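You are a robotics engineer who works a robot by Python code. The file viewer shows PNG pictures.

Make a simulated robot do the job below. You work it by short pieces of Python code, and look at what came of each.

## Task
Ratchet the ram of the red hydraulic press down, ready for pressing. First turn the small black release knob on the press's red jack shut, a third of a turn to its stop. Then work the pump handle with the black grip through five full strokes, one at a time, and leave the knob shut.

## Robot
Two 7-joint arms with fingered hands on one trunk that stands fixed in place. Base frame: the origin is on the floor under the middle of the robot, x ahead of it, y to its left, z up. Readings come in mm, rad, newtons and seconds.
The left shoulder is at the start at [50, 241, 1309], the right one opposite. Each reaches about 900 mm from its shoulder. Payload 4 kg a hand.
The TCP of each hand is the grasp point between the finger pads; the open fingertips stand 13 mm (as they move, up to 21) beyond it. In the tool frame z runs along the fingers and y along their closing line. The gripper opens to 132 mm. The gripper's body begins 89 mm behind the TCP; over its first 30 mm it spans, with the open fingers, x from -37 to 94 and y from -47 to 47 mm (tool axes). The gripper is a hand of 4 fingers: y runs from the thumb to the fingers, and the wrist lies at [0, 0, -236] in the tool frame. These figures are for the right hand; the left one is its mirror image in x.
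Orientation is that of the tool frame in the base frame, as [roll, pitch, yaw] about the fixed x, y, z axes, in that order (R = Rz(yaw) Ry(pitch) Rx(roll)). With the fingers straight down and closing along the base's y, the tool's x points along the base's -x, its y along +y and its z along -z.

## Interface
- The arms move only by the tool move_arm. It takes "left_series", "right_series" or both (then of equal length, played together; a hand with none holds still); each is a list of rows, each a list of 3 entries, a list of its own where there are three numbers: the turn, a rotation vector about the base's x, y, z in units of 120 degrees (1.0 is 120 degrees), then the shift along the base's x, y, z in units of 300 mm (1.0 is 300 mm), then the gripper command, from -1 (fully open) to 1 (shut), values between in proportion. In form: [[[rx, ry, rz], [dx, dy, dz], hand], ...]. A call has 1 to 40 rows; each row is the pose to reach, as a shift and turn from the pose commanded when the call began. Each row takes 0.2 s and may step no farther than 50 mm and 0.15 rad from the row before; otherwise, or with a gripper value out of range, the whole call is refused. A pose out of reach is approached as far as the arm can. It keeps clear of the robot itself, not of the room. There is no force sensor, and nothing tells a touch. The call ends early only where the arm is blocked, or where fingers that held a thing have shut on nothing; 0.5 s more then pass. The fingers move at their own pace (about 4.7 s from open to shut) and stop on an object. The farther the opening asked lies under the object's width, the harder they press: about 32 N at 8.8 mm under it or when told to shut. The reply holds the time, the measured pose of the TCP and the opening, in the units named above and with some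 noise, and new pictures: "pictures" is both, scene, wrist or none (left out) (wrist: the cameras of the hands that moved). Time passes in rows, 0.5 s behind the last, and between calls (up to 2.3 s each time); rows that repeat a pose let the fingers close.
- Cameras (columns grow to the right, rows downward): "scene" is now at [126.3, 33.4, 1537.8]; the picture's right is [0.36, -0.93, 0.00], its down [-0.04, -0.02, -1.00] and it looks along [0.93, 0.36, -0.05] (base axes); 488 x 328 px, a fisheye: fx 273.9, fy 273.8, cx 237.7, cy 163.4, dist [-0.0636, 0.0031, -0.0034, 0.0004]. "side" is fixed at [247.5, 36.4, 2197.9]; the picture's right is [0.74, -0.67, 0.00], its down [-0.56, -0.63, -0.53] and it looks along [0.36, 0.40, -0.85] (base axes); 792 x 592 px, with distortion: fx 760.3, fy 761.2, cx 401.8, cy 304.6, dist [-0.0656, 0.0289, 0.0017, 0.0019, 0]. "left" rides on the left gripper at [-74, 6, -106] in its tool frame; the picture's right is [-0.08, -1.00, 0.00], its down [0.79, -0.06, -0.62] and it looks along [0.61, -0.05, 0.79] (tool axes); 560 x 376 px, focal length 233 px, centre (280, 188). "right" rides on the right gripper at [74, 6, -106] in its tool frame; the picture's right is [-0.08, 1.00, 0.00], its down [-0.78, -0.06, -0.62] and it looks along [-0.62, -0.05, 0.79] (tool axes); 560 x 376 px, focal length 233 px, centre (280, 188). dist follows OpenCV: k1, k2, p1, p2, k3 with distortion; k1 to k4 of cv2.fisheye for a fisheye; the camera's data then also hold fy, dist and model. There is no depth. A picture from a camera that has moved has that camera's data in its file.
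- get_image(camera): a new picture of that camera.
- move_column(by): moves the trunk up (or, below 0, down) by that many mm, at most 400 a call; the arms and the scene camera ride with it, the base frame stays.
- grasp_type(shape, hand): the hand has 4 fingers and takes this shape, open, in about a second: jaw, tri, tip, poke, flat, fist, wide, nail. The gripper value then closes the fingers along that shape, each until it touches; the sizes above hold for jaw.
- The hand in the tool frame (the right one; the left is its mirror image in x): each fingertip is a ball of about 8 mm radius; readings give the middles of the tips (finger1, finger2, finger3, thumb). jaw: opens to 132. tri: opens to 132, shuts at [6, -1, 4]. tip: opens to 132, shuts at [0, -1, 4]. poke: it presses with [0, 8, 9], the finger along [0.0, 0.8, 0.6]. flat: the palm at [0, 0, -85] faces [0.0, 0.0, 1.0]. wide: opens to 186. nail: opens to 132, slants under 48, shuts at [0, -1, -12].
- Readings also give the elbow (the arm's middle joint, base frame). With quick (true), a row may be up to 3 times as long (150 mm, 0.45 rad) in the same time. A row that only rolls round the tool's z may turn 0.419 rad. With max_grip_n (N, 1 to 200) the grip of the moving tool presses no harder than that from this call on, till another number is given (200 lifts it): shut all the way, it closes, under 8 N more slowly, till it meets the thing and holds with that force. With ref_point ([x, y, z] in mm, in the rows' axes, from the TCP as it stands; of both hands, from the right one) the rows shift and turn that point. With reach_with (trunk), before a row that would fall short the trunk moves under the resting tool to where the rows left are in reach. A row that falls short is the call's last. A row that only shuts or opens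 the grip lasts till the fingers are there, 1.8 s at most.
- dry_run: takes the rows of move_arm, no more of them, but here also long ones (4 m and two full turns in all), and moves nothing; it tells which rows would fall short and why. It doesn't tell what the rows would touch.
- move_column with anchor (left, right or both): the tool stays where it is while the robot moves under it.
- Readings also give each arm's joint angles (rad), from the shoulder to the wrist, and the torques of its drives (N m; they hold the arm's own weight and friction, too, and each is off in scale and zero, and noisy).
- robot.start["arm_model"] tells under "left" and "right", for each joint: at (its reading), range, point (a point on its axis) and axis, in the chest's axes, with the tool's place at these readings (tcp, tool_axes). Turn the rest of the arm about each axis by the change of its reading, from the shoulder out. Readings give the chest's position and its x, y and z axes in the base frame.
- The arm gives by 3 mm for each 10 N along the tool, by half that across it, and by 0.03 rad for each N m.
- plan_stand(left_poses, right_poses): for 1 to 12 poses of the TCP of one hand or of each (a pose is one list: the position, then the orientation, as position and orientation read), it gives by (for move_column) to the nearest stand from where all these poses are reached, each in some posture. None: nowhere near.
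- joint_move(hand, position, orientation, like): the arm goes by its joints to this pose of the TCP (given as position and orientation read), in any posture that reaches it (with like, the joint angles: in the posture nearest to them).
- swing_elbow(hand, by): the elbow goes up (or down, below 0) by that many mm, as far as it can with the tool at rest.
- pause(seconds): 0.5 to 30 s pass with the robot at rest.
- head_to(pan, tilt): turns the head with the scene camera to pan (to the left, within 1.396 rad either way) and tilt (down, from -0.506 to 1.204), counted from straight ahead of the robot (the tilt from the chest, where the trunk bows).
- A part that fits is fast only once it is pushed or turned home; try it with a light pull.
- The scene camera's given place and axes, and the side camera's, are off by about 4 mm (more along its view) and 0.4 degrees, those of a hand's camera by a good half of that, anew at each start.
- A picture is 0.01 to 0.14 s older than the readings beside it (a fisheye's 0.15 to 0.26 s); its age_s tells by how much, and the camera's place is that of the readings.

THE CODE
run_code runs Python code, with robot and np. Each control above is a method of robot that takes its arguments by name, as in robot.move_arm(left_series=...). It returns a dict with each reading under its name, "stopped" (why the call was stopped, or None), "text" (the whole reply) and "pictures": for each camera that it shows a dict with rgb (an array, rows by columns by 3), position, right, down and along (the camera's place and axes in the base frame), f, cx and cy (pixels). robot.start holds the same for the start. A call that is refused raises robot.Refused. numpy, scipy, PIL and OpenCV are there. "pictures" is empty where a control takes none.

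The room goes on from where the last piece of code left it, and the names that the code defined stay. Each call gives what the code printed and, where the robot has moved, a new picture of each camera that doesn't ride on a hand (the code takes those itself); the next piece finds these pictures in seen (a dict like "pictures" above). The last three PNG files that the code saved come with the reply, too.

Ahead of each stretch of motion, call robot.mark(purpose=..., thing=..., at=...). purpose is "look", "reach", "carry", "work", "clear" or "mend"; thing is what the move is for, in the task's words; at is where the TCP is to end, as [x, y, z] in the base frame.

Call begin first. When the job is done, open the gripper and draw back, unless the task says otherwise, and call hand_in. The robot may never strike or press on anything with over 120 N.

Request:
begin()

```text
The code runs in /workdir/runs/start0.
clock: 0.0
left_position: [408.2, 490.4, 1464.8]
left_orientation: [-3.142, 0.0, 3.142]
left_grip_width: 131.9
left_shape: jaw
left_fingertips: [[-22.4, 74.1, 4.9], [-0.5, 74.0, 5.1], [22.6, 74.0, 4.8], [0.5, -75.6, 3.7]]
left_joint angles: [2.709, -0.03, -1.028, 1.154, 0.391, -1.761, 0.67]
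left_joint torques: [9.54, -6.07, -2.45, -8.0, -0.03, 0.14, -0.2]
left_elbow: [209.5, 257.6, 1614.2]
right_position: [317.6, 9.0, 1489.7]
right_orientation: [3.141, -0.001, -3.141]
right_grip_width: 132.0
right_shape: jaw
right_fingertips: [[22.8, 74.0, 4.8], [0.1, 74.1, 5.3], [-23.1, 73.9, 5.0], [0.3, -75.2, 5.2]]
right_joint angles: [2.733, 0.152, 1.326, 1.339, -0.447, -1.819, -0.384]
right_joint torques: [9.71, 3.57, 2.83, -5.45, 0.03, 0.13, 0.03]
right_elbow: [194.7, -263.3, 1621.8]
trunk travel left (down, up): [-319.0, 32.0]
chest position: [30.8, -1.5, 1309.1]
chest axes: [[1.0, 0.0002, -0.0008], [-0.0002, 1.0, 0.0], [0.0008, 0.0, 1.0]]
head pan, tilt: [0.37, 0.045]
at 0 s; pictures: scene, side
```

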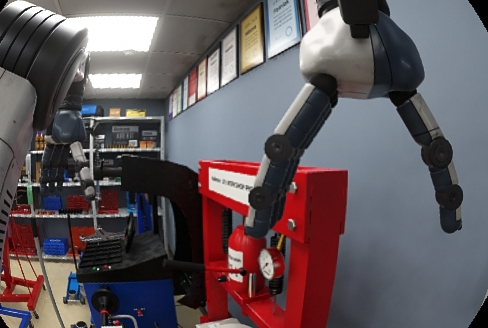

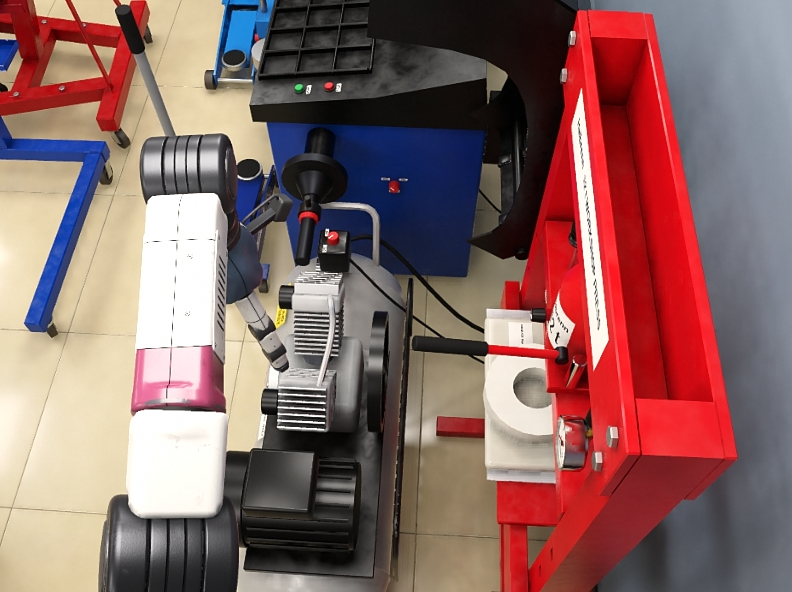

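```python
import numpy as np, cv2
from PIL import Image
st=robot.start
print(st.keys())
for k,v in st['pictures'].items():
    print(k,{a:(b if a!='rgb' else b.shape) for a,b in v.items()})
print(st['arm_model'])
def crop(p,box,name,s=4):
    im=Image.fromarray(p['rgb']).crop(box); im=im.resize((im.width*s,im.height*s),Image.BICUBIC); im.save(name)
crop(st['pictures']['side'],(400,200,660,500),'a.png',4)
crop(st['pictures']['scene'],(150,150,360,328),'b.png',5)
```

```text
dict_keys(['stopped', 'text', 'clock', 'left_position', 'left_orientation', 'left_grip_width', 'left_shape', 'left_fingertips', 'left_joint angles', 'left_joint torques', 'left_elbow', 'right_position', 'right_orientation', 'right_grip_width', 'right_shape', 'right_fingertips', 'right_joint angles', 'right_joint torques', 'right_elbow', 'trunk travel left (down, up)', 'chest position', 'chest axes', 'head pan, tilt', 'pictures', 'arm_model'])
scene {'position': array([ 126.3,   33.4, 1537.8]), 'right': array([ 0.3619, -0.9322,  0.    ]), 'down': array([-0.0428, -0.0166, -0.9989]), 'along': array([ 0.9312,  0.3616, -0.0459]), 'f': 273.9, 'cx': 237.7, 'cy': 163.4, 'fy': 273.8, 'dist': array([-0.0636,  0.0031, -0.0034,  0.0004]), 'model': 'fisheye', 'age_s': 0.189, 'rgb': (328, 488, 3)}
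right {'position': array([ 245.5,   15.8, 1595.3]), 'right': array([ 7.820e-02,  9.969e-01, -4.000e-04]), 'down': array([ 0.7837, -0.0613,  0.6182]), 'along': array([ 0.6163, -0.0487, -0.7861]), 'f': 233.1, 'cx': 280.0, 'cy': 188.0, 'age_s': 0.035, 'rgb': (376, 560, 3)}
left {'position': array([ 481.1,  495.3, 1571.9]), 'right': array([ 7.650e-02, -9.971e-01,  6.000e-04]), 'down': array([-0.7857, -0.0599,  0.6156]), 'along': array([-0.6137, -0.0475, -0.788 ]), 'f': 233.1, 'cx': 280.0, 'cy': 188.0, 'age_s': 0.045, 'rgb': (376, 560, 3)}
side {'position': array([ 247.5,   36.4, 2197.9]), 'right': array([ 0.7442, -0.6679,  0.    ]), 'down': array([-0.5646, -0.6291, -0.5344]), 'along': array([ 0.3569,  0.3977, -0.8452]), 'f': 760.3, 'cx': 401.8, 'cy': 304.6, 'fy': 761.2, 'dist': array([-0.0656,  0.0289,  0.0017,  0.0019,  0.    ]), 'model': 'radial', 'age_s': 0.044, 'rgb': (592, 792, 3)}
{'left': {'at': [2.70823, -0.03037, -1.02713, 1.15419, 0.39113, -1.76104, 0.66951], 'range': [[-1.15192, 2.96706], [-0.40143, 2.56563], [-2.56563, 2.56563], [0.03491, 2.51327], [-2.86234, 2.86234], [-2.00713, 2.00713], [-3.00197, 3.00197]], 'point': [[20.0, 170.2, 0.0], [20.0, 241.2, 0.0], [63.2, 238.1, 93.4], [178.7, 256.8, 305.4], [246.2, 323.5, 352.3], [377.4, 489.4, 393.2], [377.4, 489.4, 338.2]], 'axis': [[0.0, -1.0, 0.0], [-0.9075, 0.0, 0.4199], [-0.4198, 0.0303, -0.9071], [-0.7702, 0.517, 0.3736], [-0.6091, -0.7701, -0.1899], [0.7842, -0.6205, 0.0008], [-0.0011, -0.0002, 1.0]], 'slides': [False, False, False, False, False, False, False], 'tcp': [377.7, 489.4, 156.9], 'tool_axes': [[-1.0, -0.0001, -0.0011], [-0.0001, 1.0, 0.0002], [0.0011, 0.0002, -1.0]]}, 'right': {'at': [2.73388, 0.15132, 1.32575, 1.33797, -0.4475, -1.81863, -0.38467], 'range': [[-1.15192, 2.96706], [-0.40143, 2.56563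], [-2.56563, 2.56563], [0.03491, 2.51327], [-2.86234, 2.86234], [-2.00713, 2.00713], [-3.00197, 3.00197]], 'point': [[20.0, -170.2, 0.0], [20.0, -241.2, 0.0], [60.4, -256.7, 93.4], [163.1, -263.8, 312.6], [209.6, -183.9, 364.2], [287.9, 9.7, 417.3], [288.0, 9.7, 362.3]], 'axis': [[0.0, -1.0, 0.0], [0.918, 0.0, -0.3965], [0.392, -0.1507, 0.9075], [-0.8761, 0.2399, 0.4182], [0.3636, 0.8984, 0.2464], [0.9268, -0.3754, 0.0012], [0.0016, 0.0006, -1.0]], 'slides': [False, False, False, False, False, False, False], 'tcp': [288.3, 9.8, 180.9], 'tool_axes': [[-1.0, 0.0003, -0.0016], [0.0003, 1.0, 0.0006], [0.0016, 0.0006, -1.0]]}}
at 0 s; pictures: a.png, b.png
```

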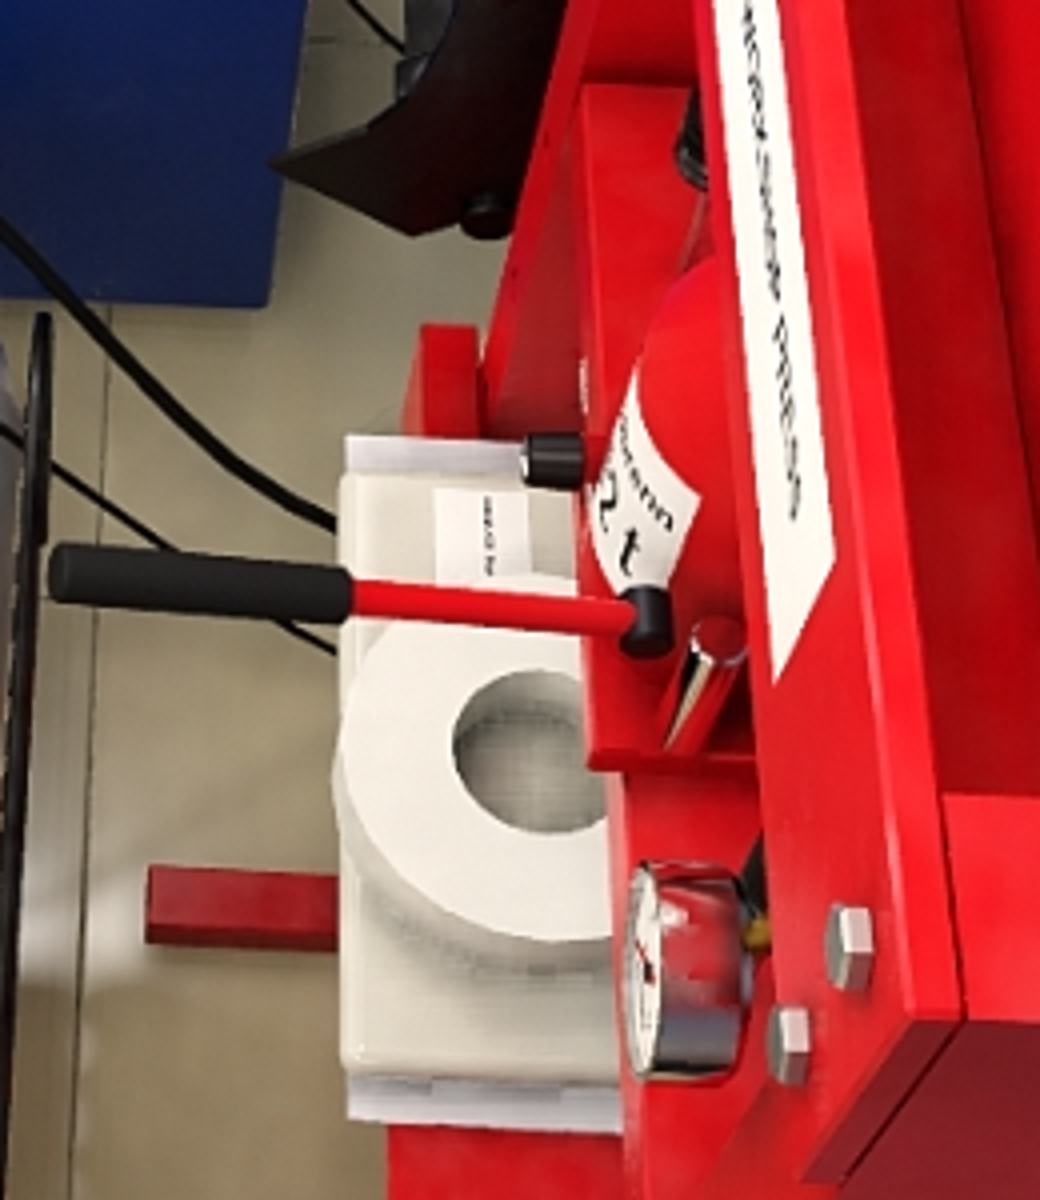

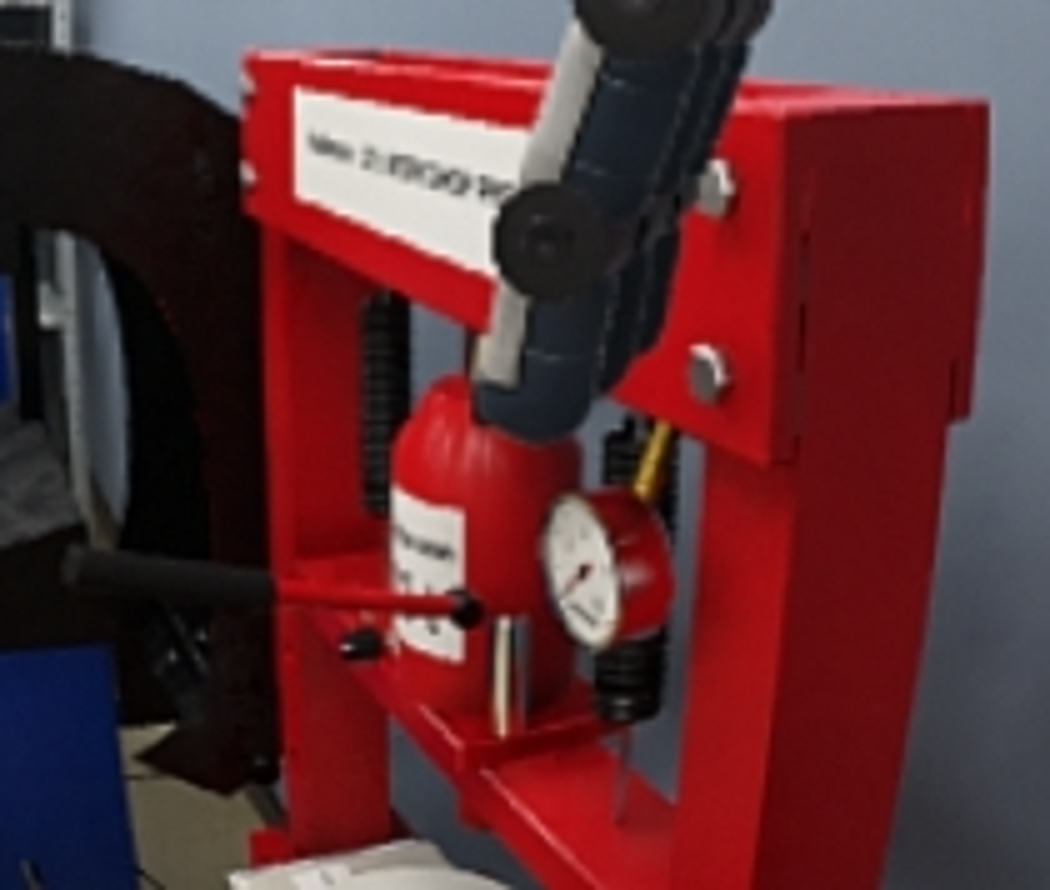

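```python
from scipy.spatial.transform import Rotation as Rot
def ray(p,uv):
    K=np.array([[p['f'],0,p['cx']],[0,p.get('fy',p['f']),p['cy']],[0,0,1.]])
    u=np.array([[uv]],float)
    if p.get('model')=='fisheye': n=cv2.fisheye.undistortPoints(u,K,np.array(p['dist']).reshape(4,1))[0,0]
    elif 'dist' in p: n=cv2.undistortPoints(u,K,np.array(p['dist']))[0,0]
    else: n=np.array([(uv[0]-p['cx'])/p['f'],(uv[1]-p['cy'])/p['f']])
    d=n[0]*np.array(p['right'])+n[1]*np.array(p['down'])+np.array(p['along'])
    return np.array(p['position'],float),d/np.linalg.norm(d)
def proj(p,X):
    X=np.atleast_2d(np.array(X,float))-np.array(p['position'])
    c=np.stack([X@np.array(p['right']),X@np.array(p['down']),X@np.array(p['along'])],1)
    K=np.array([[p['f'],0,p['cx']],[0,p.get('fy',p['f']),p['cy']],[0,0,1.]])
    if p.get('model')=='fisheye': return cv2.fisheye.projectPoints(c[None],np.zeros(3),np.zeros(3),K,np.array(p['dist']).reshape(4,1))[0][0]
    return cv2.projectPoints(c,np.zeros(3),np.zeros(3),K,np.array(p.get('dist',np.zeros(5))))[0][:,0]
def tri(obs):
    A=np.zeros((3,3));b=np.zeros(3);rs=[]
    for p,uv in obs:
        o,d=ray(p,uv);M=np.eye(3)-np.outer(d,d);A+=M;b+=M@o;rs.append((M,o))
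    X=np.linalg.solve(A,b)
    return X,[round(float(np.linalg.norm(M@(X-o))),1) for M,o in rs]
np.set_printoptions(precision=3,suppress=True)
S0=st['pictures']['side'];C0=st['pictures']['scene']
sa=lambda x,y:(400+(x+.5)/4-.5,200+(y+.5)/4-.5)
sb=lambda x,y:(150+(x+.5)/5-.5,150+(y+.5)/5-.5)
for n,a,b in [('tip',(55,573),(68,565)),('gripend',(350,595),(275,588)),('pivot',(646,622),(464,608)),('knob',(553,461),(362,645)),('knobfront',(526,461),(345,648)),('bolt1',(848,945),(715,187)),('bolt2',(788,1045),(707,372)),('gauge',(645,970),(580,572)),('corner',(916,1015),(785,118)),('pump top',(717,640),(510,620))]:
    print(n,tri([(S0,sa(*a)),(C0,sb(*b))]))
for k in ('left','right'):
    crop(st['pictures'][k],(0,0,560,376),k+'.png',2)
```

```text
tip (array([ 608.112,  412.252, 1274.286]), [1.3, 1.3])
gripend (array([ 693.214,  346.712, 1242.913]), [2.3, 2.3])
pivot (array([ 784.727,  277.513, 1204.312]), [2.3, 2.3])
knob (array([ 853.298,  372.317, 1129.281]), [2.2, 2.2])
knobfront (array([ 844.892,  380.128, 1129.257]), [1.8, 1.8])
bolt1 (array([ 607.086,  115.67 , 1473.628]), [0.8, 0.8])
bolt2 (array([ 606.052,  115.753, 1405.126]), [0.4, 0.4])
gauge (array([ 637.576,  171.222, 1304.044]), [1.5, 1.5])
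corner (array([ 592.156,   89.384, 1500.201]), [1.2, 1.2])
pump top (array([ 806.777,  257.779, 1189.696]), [2.6, 2.6])
at 0 s; pictures: left.png, right.png
```

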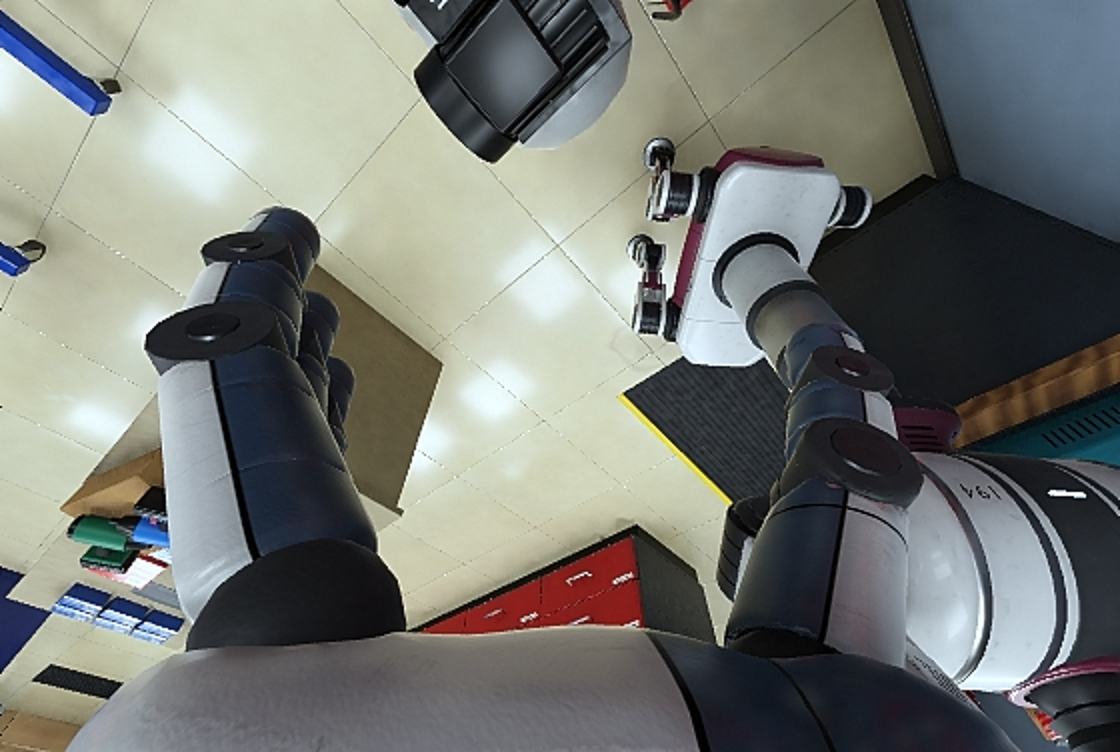

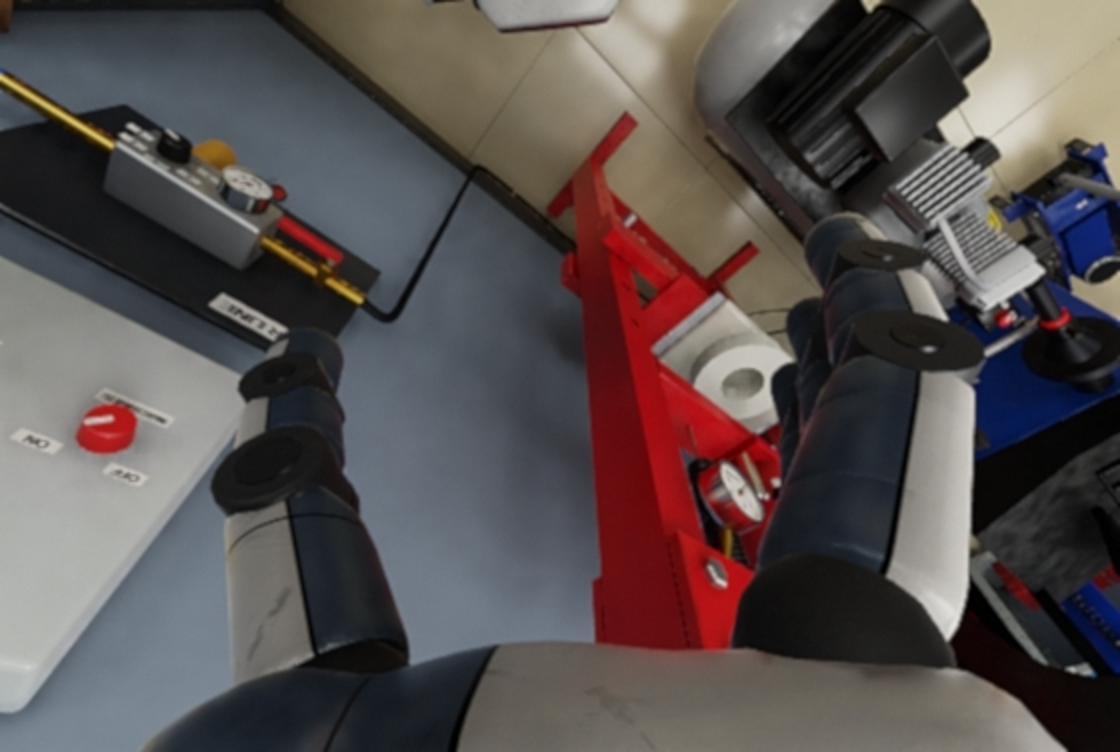

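```python
def avg(cam,n=8):
    ps=[]
    for i in range(n):
        r=robot.get_image(camera=cam)
        ps.append(r['pictures'][cam])
    p=dict(ps[-1]);p['rgb']=np.mean([q['rgb'].astype(float) for q in ps],0).round().astype(np.uint8)
    for k in ('position','right','down','along'): p[k]=np.mean([q[k] for q in ps],0)
    return p
S1=avg('side',4);C1=avg('scene',4)
crop(S1,(500,270,600,380),'a.png',10)
crop(C1,(200,245,280,310),'b.png',12)
crop(S1,(500,0,792,592),'c.png',2)
n=np.array([-0.795,0.606,0]);n/=np.linalg.norm(n);u=np.array([n[1],-n[0],0]);Z=np.array([0,0,1.])
def Rk(roll,z=None):
    z=-n if z is None else z/np.linalg.norm(z)
    x=-Z-(-Z@z)*z;x/=np.linalg.norm(x);y=np.cross(z,x)
    return np.stack([x,y,z],1)@Rot.from_rotvec([0,0,np.radians(roll)]).as_matrix()
def pose(p,R): return [float(a) for a in list(p)+list(Rot.from_matrix(R).as_euler('xyz'))]
K=np.array([848,377,1129.])
for rolls in ([-60,0,60],[-120,-60,0],[0,60,120]):
    try: print(rolls,robot.plan_stand(left_poses=[pose(K,Rk(r)) for r in rolls])['text'])
    except Exception as e: print(e)
```

```text
solution.py:74: UserWarning: Gimbal lock detected. Setting third angle to zero since it is not possible to uniquely determine all angles.
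[-60, 0, 60] by: -300.0
[-120, -60, 0] by: -300.0
[0, 60, 120] by: -300.0
at 0 s; pictures: scene, side, a.png, b.png, c.png
```

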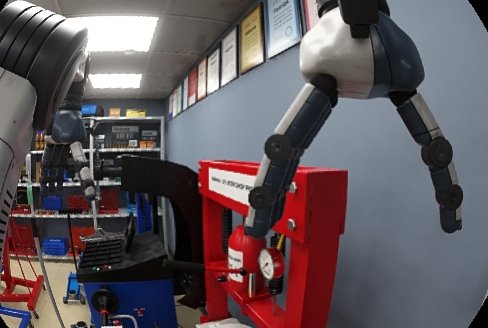

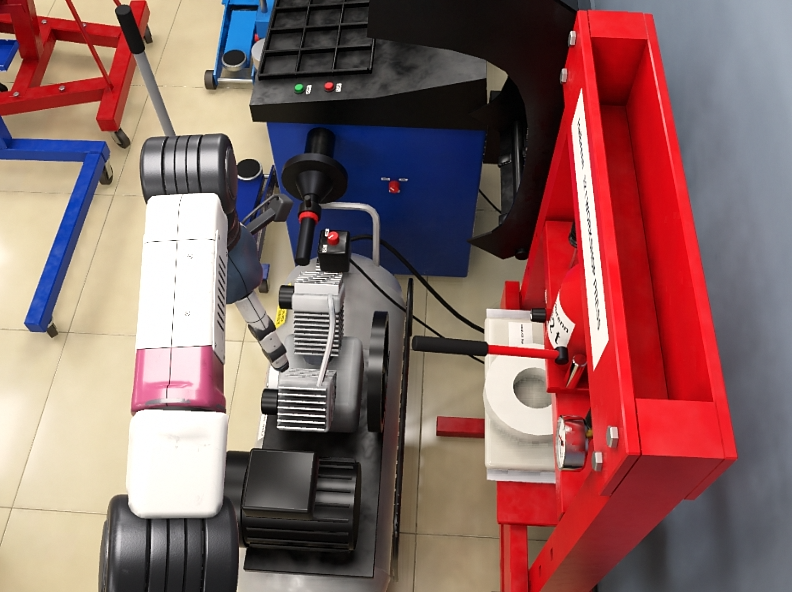

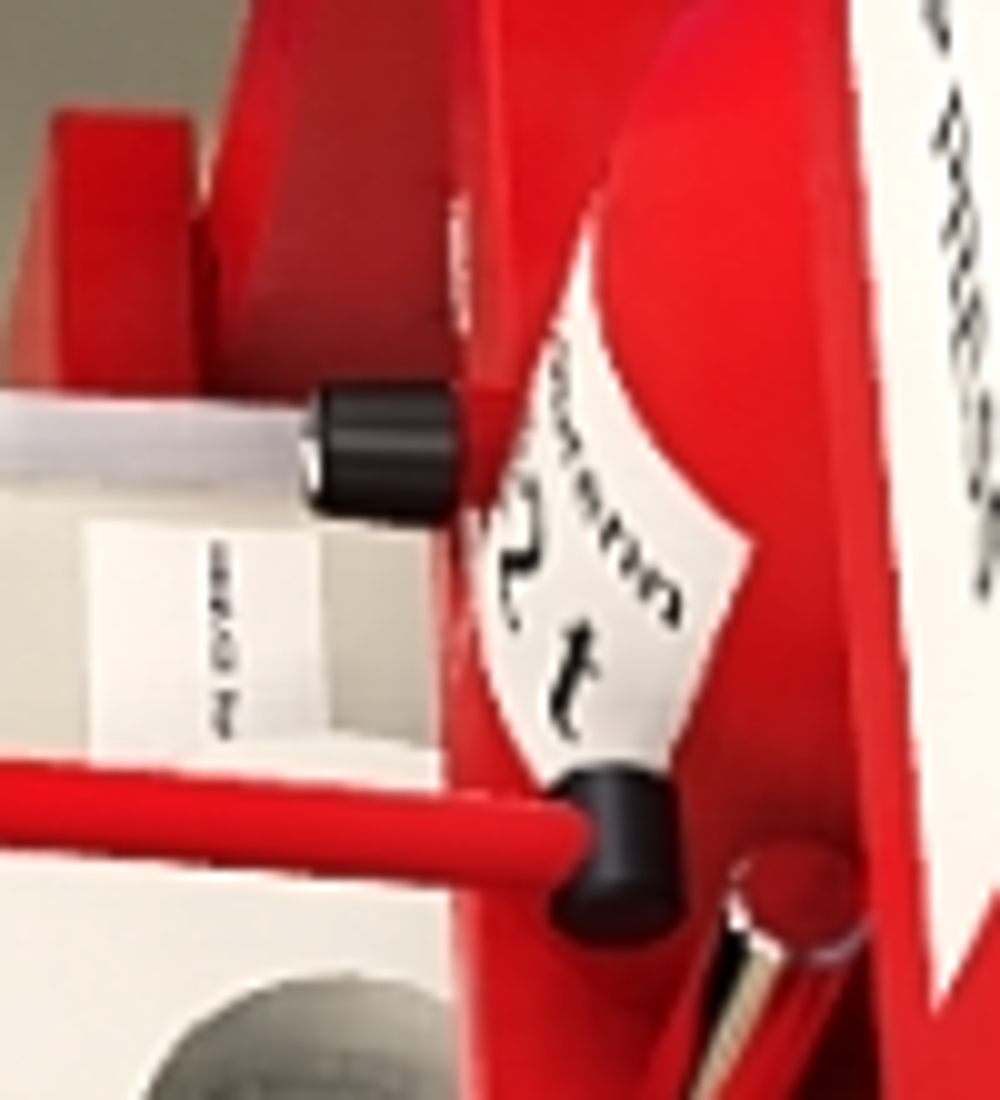

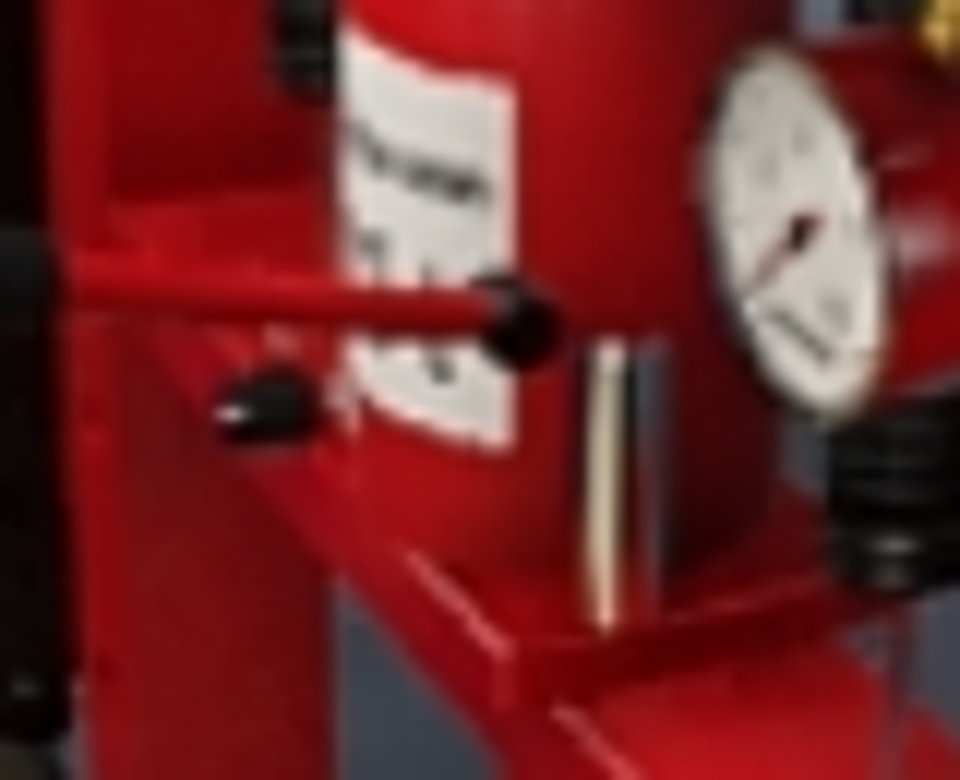

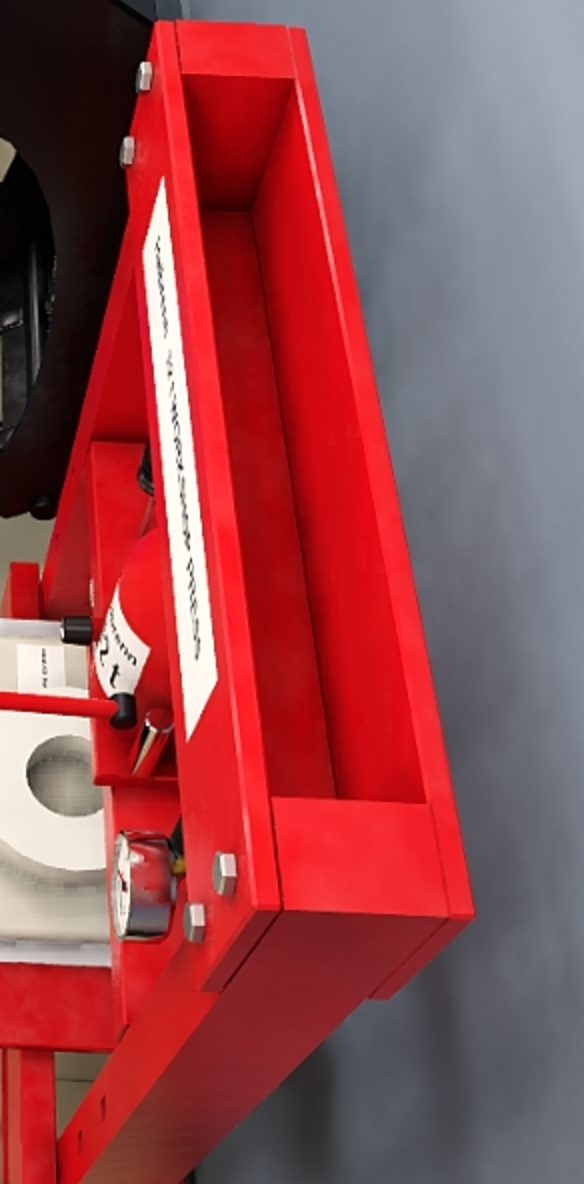

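```python
def onplane(p,uv,N,c):
    o,d=ray(p,uv);t=(c-o@N)/(d@N);return o+t*d
sc=lambda x,y:(500+(x+.5)/2-.5,(y+.5)/2-.5)
P=[onplane(S1,sc(*a),Z,1500) for a in [(255,908),(158,20),(304,29),(474,917)]]
print(P)
for a,b in((0,1),(3,2),(3,0),(2,1)):
    d=P[b]-P[a];print(np.linalg.norm(d),np.degrees(np.arctan2(d[1],d[0])))
R0=st['pictures']['right'];L0=st['pictures']['left']
for uv in [(285,8),(470,160),(570,240)]:
    X=onplane(R0,(uv[0]/2,uv[1]/2),Z,0);print('wall',X,X@n)
for uv in [(105,430),(245,370),(10,710),(245,190),(380,270)]:
    print([onplane(R0,(uv[0]/2,uv[1]/2),n,c) for c in (-500,-600)])
# balancer shaft tip, compressor
crop(C1,(60,140,230,328),'b.png',5)
crop(S1,(230,100,560,470),'a.png',3)
def cur(r,h='left'): return np.array(r[h+'_position'],float),Rot.from_euler('xyz',r[h+'_orientation']).as_matrix()
def row(p0,R0_,p,R,g): return [list(map(float,Rot.from_matrix(R@R0_.T).as_rotvec()/np.radians(120))),list(map(float,(p-p0)/300)),float(g)]
p0,Rs=cur(st)
for r0 in (-120,-60,0,60):
    print(r0,robot.dry_run(left_series=[row(p0,Rs,K+n*120,Rk(r0),-1),row(p0,Rs,K,Rk(r0),-1),row(p0,Rs,K,Rk(r0+60),-1),row(p0,Rs,K,Rk(r0+125),-1)])['text'])
```

```text
[array([ 590.83,   91.26, 1500.  ]), array([1075.619,  572.036, 1500.   ]), array([1148.812,  494.79 , 1500.   ]), array([ 666.778,   15.962, 1500.   ])]
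682.7634469756906 44.761860083870246
679.4363366186775 44.80882438497084
106.94772895028261 135.24611851705438
106.41458633553381 133.4569192296343
wall [ 184.823 -721.031    0.   ] -584.094946399195
wall [ 599.68  -300.673    0.   ] -659.1970738822765
wall [888.203   0.227   0.   ] -706.2442172212279
[array([ 421.692, -271.567, 1395.825]), array([ 477.745, -362.988, 1332.366])]
[array([ 443.732, -242.655, 1310.948]), array([ 506.796, -324.877, 1220.486])]
[array([ 454.522, -228.499, 1529.305]), array([ 521.019, -306.218, 1508.31 ])]
[array([ 372.139, -336.575, 1073.939]), array([ 412.427, -448.678,  908.077])]
[array([ 467.021, -212.101, 1092.157]), array([ 537.494, -284.604,  932.09 ])]
-120 left hand would fall short: row 2, 3, 4 (row 2: the arm is stretched; short by 68.0 mm and 0.0 rad; the last pose is in reach with the trunk moved by -200.0 mm; with reach_with the robot looks for a place from which the rows are in reach)
left fingertips at the last pose, as now bent (base frame): [[895.0, 430.0, 1159.0], [896.0, 432.0, 1136.0], [898.0, 433.0, 1113.0], [805.0, 313.0, 1123.0]]
-60 left hand would fall short: row 2, 3, 4 (row 2: the arm is stretched; short by 74.0 mm and 0.0 rad; the last pose is in reach with the trunk moved by -200.0 mm; with reach_with the robot looks for a place from which the rows are in reach)
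left fingertips at the last pose, as now bent (base frame): [[858.0, 381.0, 1206.0], [871.0, 398.0, 1196.0], [883.0, 414.0, 1187.0], [831.0, 348.0, 1060.0]]
0 left hand would fall short: row 2, 3, 4 (row 2: the arm is stretched; short by 69.0 mm and 0.0 rad; the last pose is in reach with the trunk moved by -200.0 mm; with reach_with the robot looks for a place from which the rows are in reach)
left fingertips at the last pose, as now bent (base frame): [[815.0, 324.0, 1177.0], [826.0, 339.0, 1190.0], [837.0, 354.0, 1203.0], [877.0, 408.0, 1067.0]]
60 left hand would fall short: row 2, 3, 4 (row 2: the arm is stretched; short by 68.0 mm and 0.0 rad; the last pose is in reach with the trunk moved by -200.0 mm; with reach_with the robot looks for a place from which the rows are in reach)
left fingertips at the last pose, as now bent (base frame): [[808.0, 316.0, 1100.0], [807.0, 314.0, 1123.0], [806.0, 313.0, 1146.0], [897.0, 434.0, 1136.0]]
at 0 s; pictures: scene, side, b.png, a.png
```

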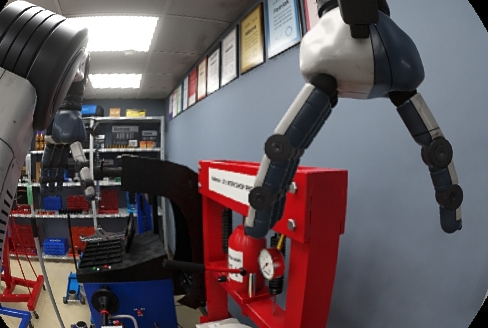

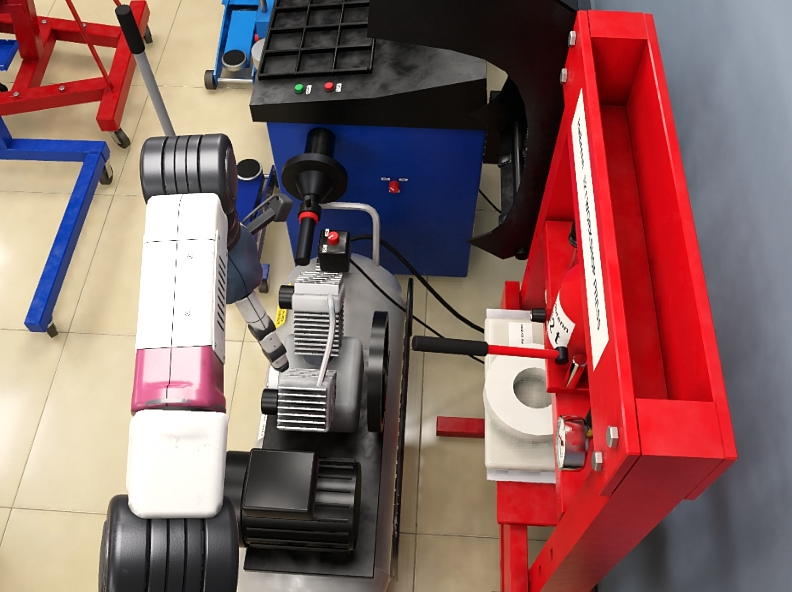

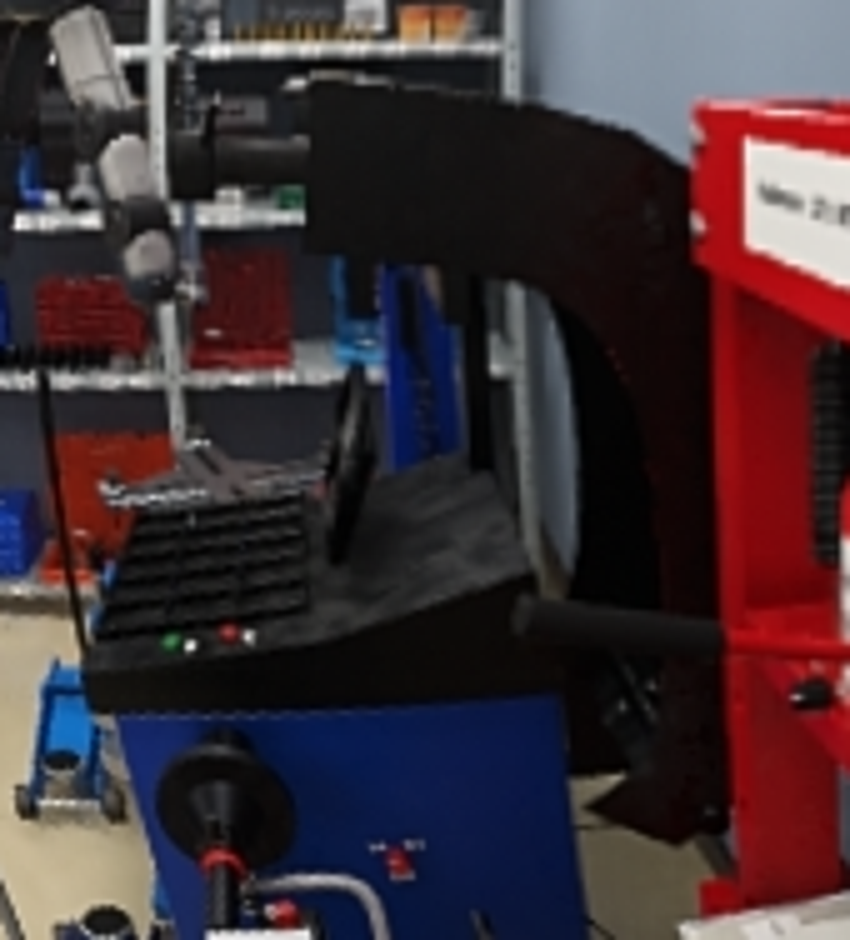

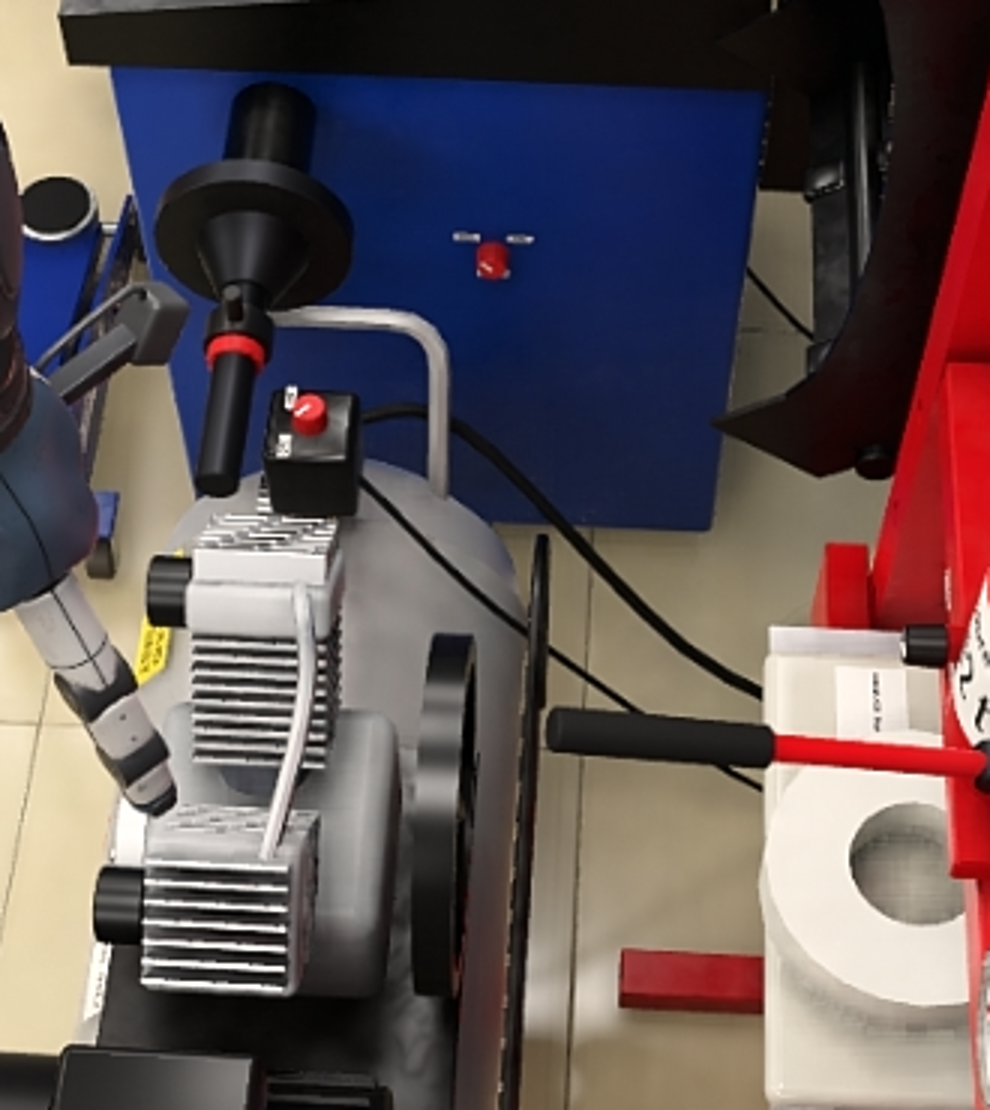

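```python
import warnings;warnings.filterwarnings('ignore')
a=np.radians(44.8);u=np.array([np.cos(a),np.sin(a),0]);n=np.array([-u[1],u[0],0])
loc=lambda X:np.array([X@u,X@n,X@Z])
glo=lambda a,b,c:a*u+b*n+c*Z
print('button',tri([(S1,(333,237)),(C1,(117,322))]))
print('head',tri([(S1,(279,430)),(R0,(446,95))]))
print('gauge',tri([(S1,sa(645,970)),(R0,(737/2,492/2)),(C1,sb(580,572))]))
print('bolt2',tri([(S1,sa(788,1045)),(R0,(716/2,573/2)),(C1,sb(707,372))]))
for d in (0,20,40,60,80,100,120):
    print(d,robot.plan_stand(left_poses=[pose(K-np.array([d,0,0]),Rk(r)) for r in (-59,1,61)])['text'])
for r0 in (-120,-60):
    print(r0,robot.dry_run(left_series=[row(p0,Rs,K+n*120,Rk(r0),-1),row(p0,Rs,K,Rk(r0),-1),row(p0,Rs,K,Rk(r0+60),-1),row(p0,Rs,K,Rk(r0+125),-1)])['text'])
Rf=Rk(30,np.array([1.,0,0]))
for z in (1300,1200,1100,1000):
    print(z,[(x,robot.plan_stand(left_poses=[pose(np.array([x,241,z]),Rf)])['text']) for x in (880,920,960,1000,1050,1100,1150)])
```

```text
button (array([ 918.642, 1045.747,  627.686]), [3.8, 3.8])
head (array([512.632, 635.768, 720.147]), [53.0, 53.0])
gauge (array([ 639.431,  168.904, 1301.011]), [4.3, 6.1, 2.5])
bolt2 (array([ 606.875,  114.573, 1402.841]), [1.8, 3.5, 2.2])
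0 by: -300.0
20 by: -300.0
40 by: -300.0
60 by: -300.0
80 by: -300.0
100 by: -300.0
120 by: -200.0
-120 left hand would fall short: row 1, 2, 3, 4 (row 1: the arm is stretched; short by 86.0 mm and 0.332 rad; the last pose is in reach with the trunk moved by -250.0 mm; with reach_with the robot looks for a place from which the rows are in reach)
left fingertips at the last pose, as now bent (base frame): [[902.0, 423.0, 1159.0], [904.0, 424.0, 1136.0], [905.0, 426.0, 1113.0], [797.0, 320.0, 1123.0]]
-60 left hand would fall short: row 1, 2, 3, 4 (row 1: the arm is stretched; short by 41.0 mm and 0.122 rad; the last pose is in reach with the trunk moved by -250.0 mm; with reach_with the robot looks for a place from which the rows are in reach)
left fingertips at the last pose, as now bent (base frame): [[859.0, 380.0, 1206.0], [874.0, 394.0, 1196.0], [888.0, 409.0, 1187.0], [828.0, 351.0, 1060.0]]
1300 [(880, 'by: -300.0'), (920, 'by: -300.0'), (960, 'by: -300.0'), (1000, 'by: None'), (1050, 'by: None'), (1100, 'by: None'), (1150, 'by: None')]
1200 [(880, 'by: -200.0'), (920, 'by: -300.0'), (960, 'by: -300.0'), (1000, 'by: -300.0'), (1050, 'by: None'), (1100, 'by: None'), (1150, 'by: None')]
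1100 [(880, 'by: -200.0'), (920, 'by: -300.0'), (960, 'by: -300.0'), (1000, 'by: -300.0'), (1050, 'by: -300.0'), (1100, 'by: None'), (1150, 'by: None')]
1000 [(880, 'by: -200.0'), (920, 'by: -300.0'), (960, 'by: -300.0'), (1000, 'by: -300.0'), (1050, 'by: -300.0'), (1100, 'by: None'), (1150, 'by: None')]
at 0 s; pictures: scene, side
```

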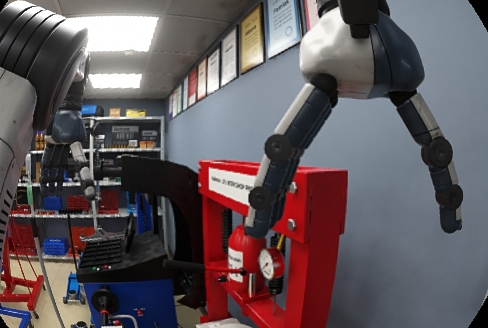

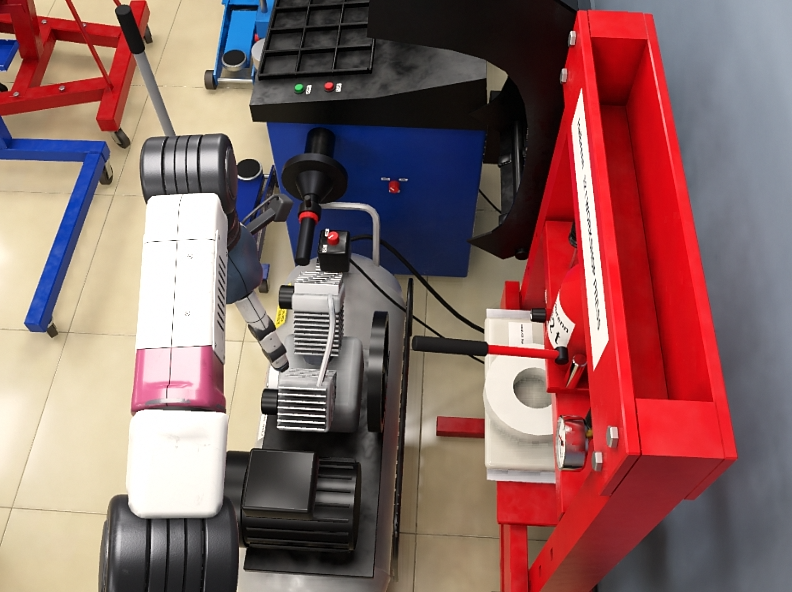

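```python
R1=avg('right',4)
im=R1['rgb'][100:376,0:200].astype(float)
im=np.clip((im-110)*3.0,0,255).astype(np.uint8)
Image.fromarray(im).resize((800,1104),Image.BICUBIC).save('a.png')
L1=avg('left',4)
crop(L1,(280,50,560,376),'b.png',3)
```

```text
at 0 s; pictures: a.png, b.png
```

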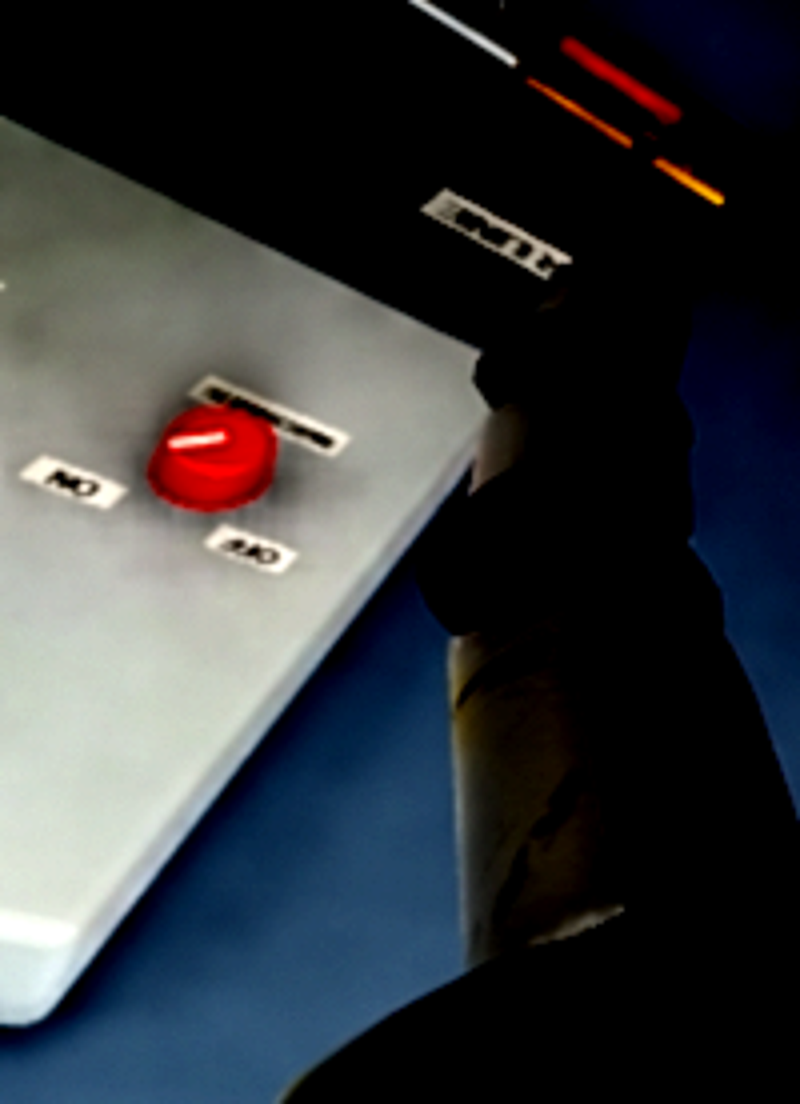

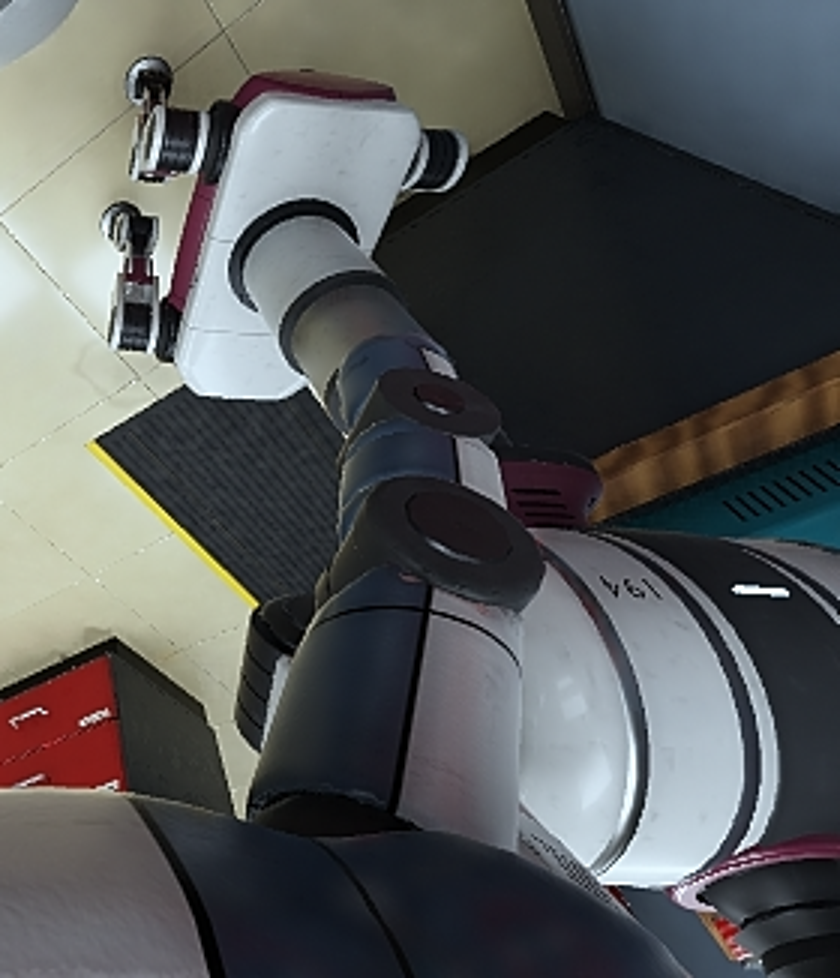

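```python
f=lambda x,y:(x/4,100+y/4)
Xr=onplane(R1,f(38,1026),n,-640);print('rear',loc(Xr))
print('front by z',loc(onplane(R1,f(72,935),Z,Xr[2])),'by u',loc(onplane(R1,f(72,935),u,Xr@u)))
for c in (-450,-500,-540):
    print(c,'bottom',loc(onplane(R1,f(505,362),n,c)),'switch',loc(onplane(R1,f(150,470),n,c)),loc(onplane(R1,f(276,460),n,c)))
AM=st['arm_model']
def fk(h,q,cp=None,ca=None):
    m=AM[h];Rr=np.eye(3);t=np.zeros(3);pts=[];axs=[]
    for i in range(7):
        p=Rr@np.array(m['point'][i])+t;ax=Rr@np.array(m['axis'][i]);ax/=np.linalg.norm(ax);pts.append(p);axs.append(ax)
        Q=Rot.from_rotvec(ax*(q[i]-m['at'][i])).as_matrix()
        Rr=Q@Rr;t=Q@(t-p)+p
    tcp=Rr@np.array(m['tcp'])+t;T=Rr@np.array(m['tool_axes']).T
    pts=np.array(pts);axs=np.array(axs)
    if cp is not None:
        A=np.array(ca).T;cp=np.array(cp)
        return A@tcp+cp,A@T,pts@A.T+cp,axs@A.T
    return tcp,T,pts,axs
for h in('left','right'):
    o=fk(h,st[h+'_joint angles'],st['chest position'],st['chest axes']);print(o[0],[loc(p) for p in o[2]])
for nm,X in [('knob',K),('pivot',np.array([784.7,277.5,1204.3])),('tip',np.array([608.1,412.3,1274.3])),('corner',P[0]),('gauge',np.array([639,169,1301.]))]: print(nm,loc(X))
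```

```text
rear [ 154.787 -640.    1497.494]
front by z [ 153.912 -547.611 1497.494] by u [ 154.787 -536.864 1500.218]
-450 bottom [ 156.227 -450.    1347.26 ] switch [ 109.764 -450.    1428.547] [ 128.192 -450.    1412.868]
-500 bottom [ 151.178 -500.    1304.231] switch [  96.654 -500.    1399.619] [ 118.28 -500.   1381.22]
-540 bottom [ 147.139 -540.    1269.807] switch [  86.167 -540.    1376.477] [ 110.35  -540.    1355.902]
[ 408.181  488.342 1466.044] [array([ 154.897,   83.936, 1309.084]), array([ 204.916,  134.326, 1309.084]), array([ 233.42 ,  101.716, 1402.484]), array([ 328.627,   33.704, 1614.484]), array([ 423.513,   33.568, 1661.402]), array([ 633.472,   59.061, 1702.344]), array([ 633.484,   59.072, 1647.344])]
[ 319.116    8.112 1489.447] [array([ -84.913, -157.65 , 1309.084]), array([-134.931, -208.039, 1309.084]), array([-117.119, -247.658, 1402.406]), array([ -49.093, -325.417, 1621.432]), array([  40.264, -301.497, 1672.93 ]), array([ 232.27 , -219.248, 1725.847]), array([ 232.231, -219.236, 1670.847])]
knob [ 867.363 -330.022 1129.   ]
pivot [ 752.336 -356.021 1204.3  ]
tip [ 722.011 -135.932 1274.3  ]
corner [ 483.541 -351.564 1500.   ]
gauge [ 572.499 -330.344 1301.   ]
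at 0 s; pictures: none, as the robot has not moved
```

```python
import re,time
def need(X,R):
    t=robot.dry_run(left_series=[row(p0,Rs,X,R,-1)])['text']
    m=re.search(r'trunk moved by (-?[\d.]+)',t)
    if m: return float(m.group(1)),t
    return (0 if 'fall short' not in t else None),t
t0=time.time()
Rf=Rk(120,np.array([1.,-1,0]));zf=Rf[:,2]
for z in (1309,1130):
    out=[]
    for x in range(660,900,15):
        b,t=need(np.array([x,241,z])+236*zf,Rf)
        m=re.search(r'short by ([\d.]+) mm and ([\d.]+)',t)
        out.append((x,b,m.groups() if m else None))
    print(z,out,time.time()-t0)
print(t)
```

```text
1309 [(660, None, ('435.0', '2.112')), (675, None, ('431.0', '2.042')), (690, None, ('408.0', '1.92')), (705, 0, None), (720, -100.0, ('5.0', '0.017')), (735, -150.0, ('17.0', '0.087')), (750, -200.0, ('30.0', '0.14')), (765, -250.0, ('43.0', '0.175')), (780, -300.0, ('56.0', '0.227')), (795, None, ('69.0', '0.279')), (810, None, ('81.0', '0.332')), (825, None, ('95.0', '0.384')), (840, None, ('109.0', '0.436')), (855, None, ('124.0', '0.471')), (870, None, ('138.0', '0.524')), (885, None, ('154.0', '0.576'))] 3.327274799346924
1130 [(660, 0, None), (675, 0, None), (690, 0, None), (705, -150.0, ('12.0', '0.052')), (720, -200.0, ('24.0', '0.105')), (735, -200.0, ('36.0', '0.14')), (750, -250.0, ('49.0', '0.192')), (765, -250.0, ('61.0', '0.227')), (780, -300.0, ('73.0', '0.279')), (795, -300.0, ('85.0', '0.332')), (810, -250.0, ('97.0', '0.367')), (825, -300.0, ('111.0', '0.419')), (840, -300.0, ('123.0', '0.436')), (855, None, ('139.0', '0.489')), (870, None, ('152.0', '0.541')), (885, None, ('166.0', '0.576'))] 6.344964981079102
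left hand would fall short: row 1 (row 1: the arm is stretched; short by 166.0 mm and 0.576 rad; no clear posture reaches the last pose from here; with reach_with the robot looks for a place from which the rows are in reach)
left fingertips at the last pose, as now bent (base frame): [[1015.0, 29.0, 1183.0], [1029.0, 43.0, 1194.0], [1043.0, 57.0, 1206.0], [1081.0, 97.0, 1065.0]]
at 0 s; pictures: scene, side
```

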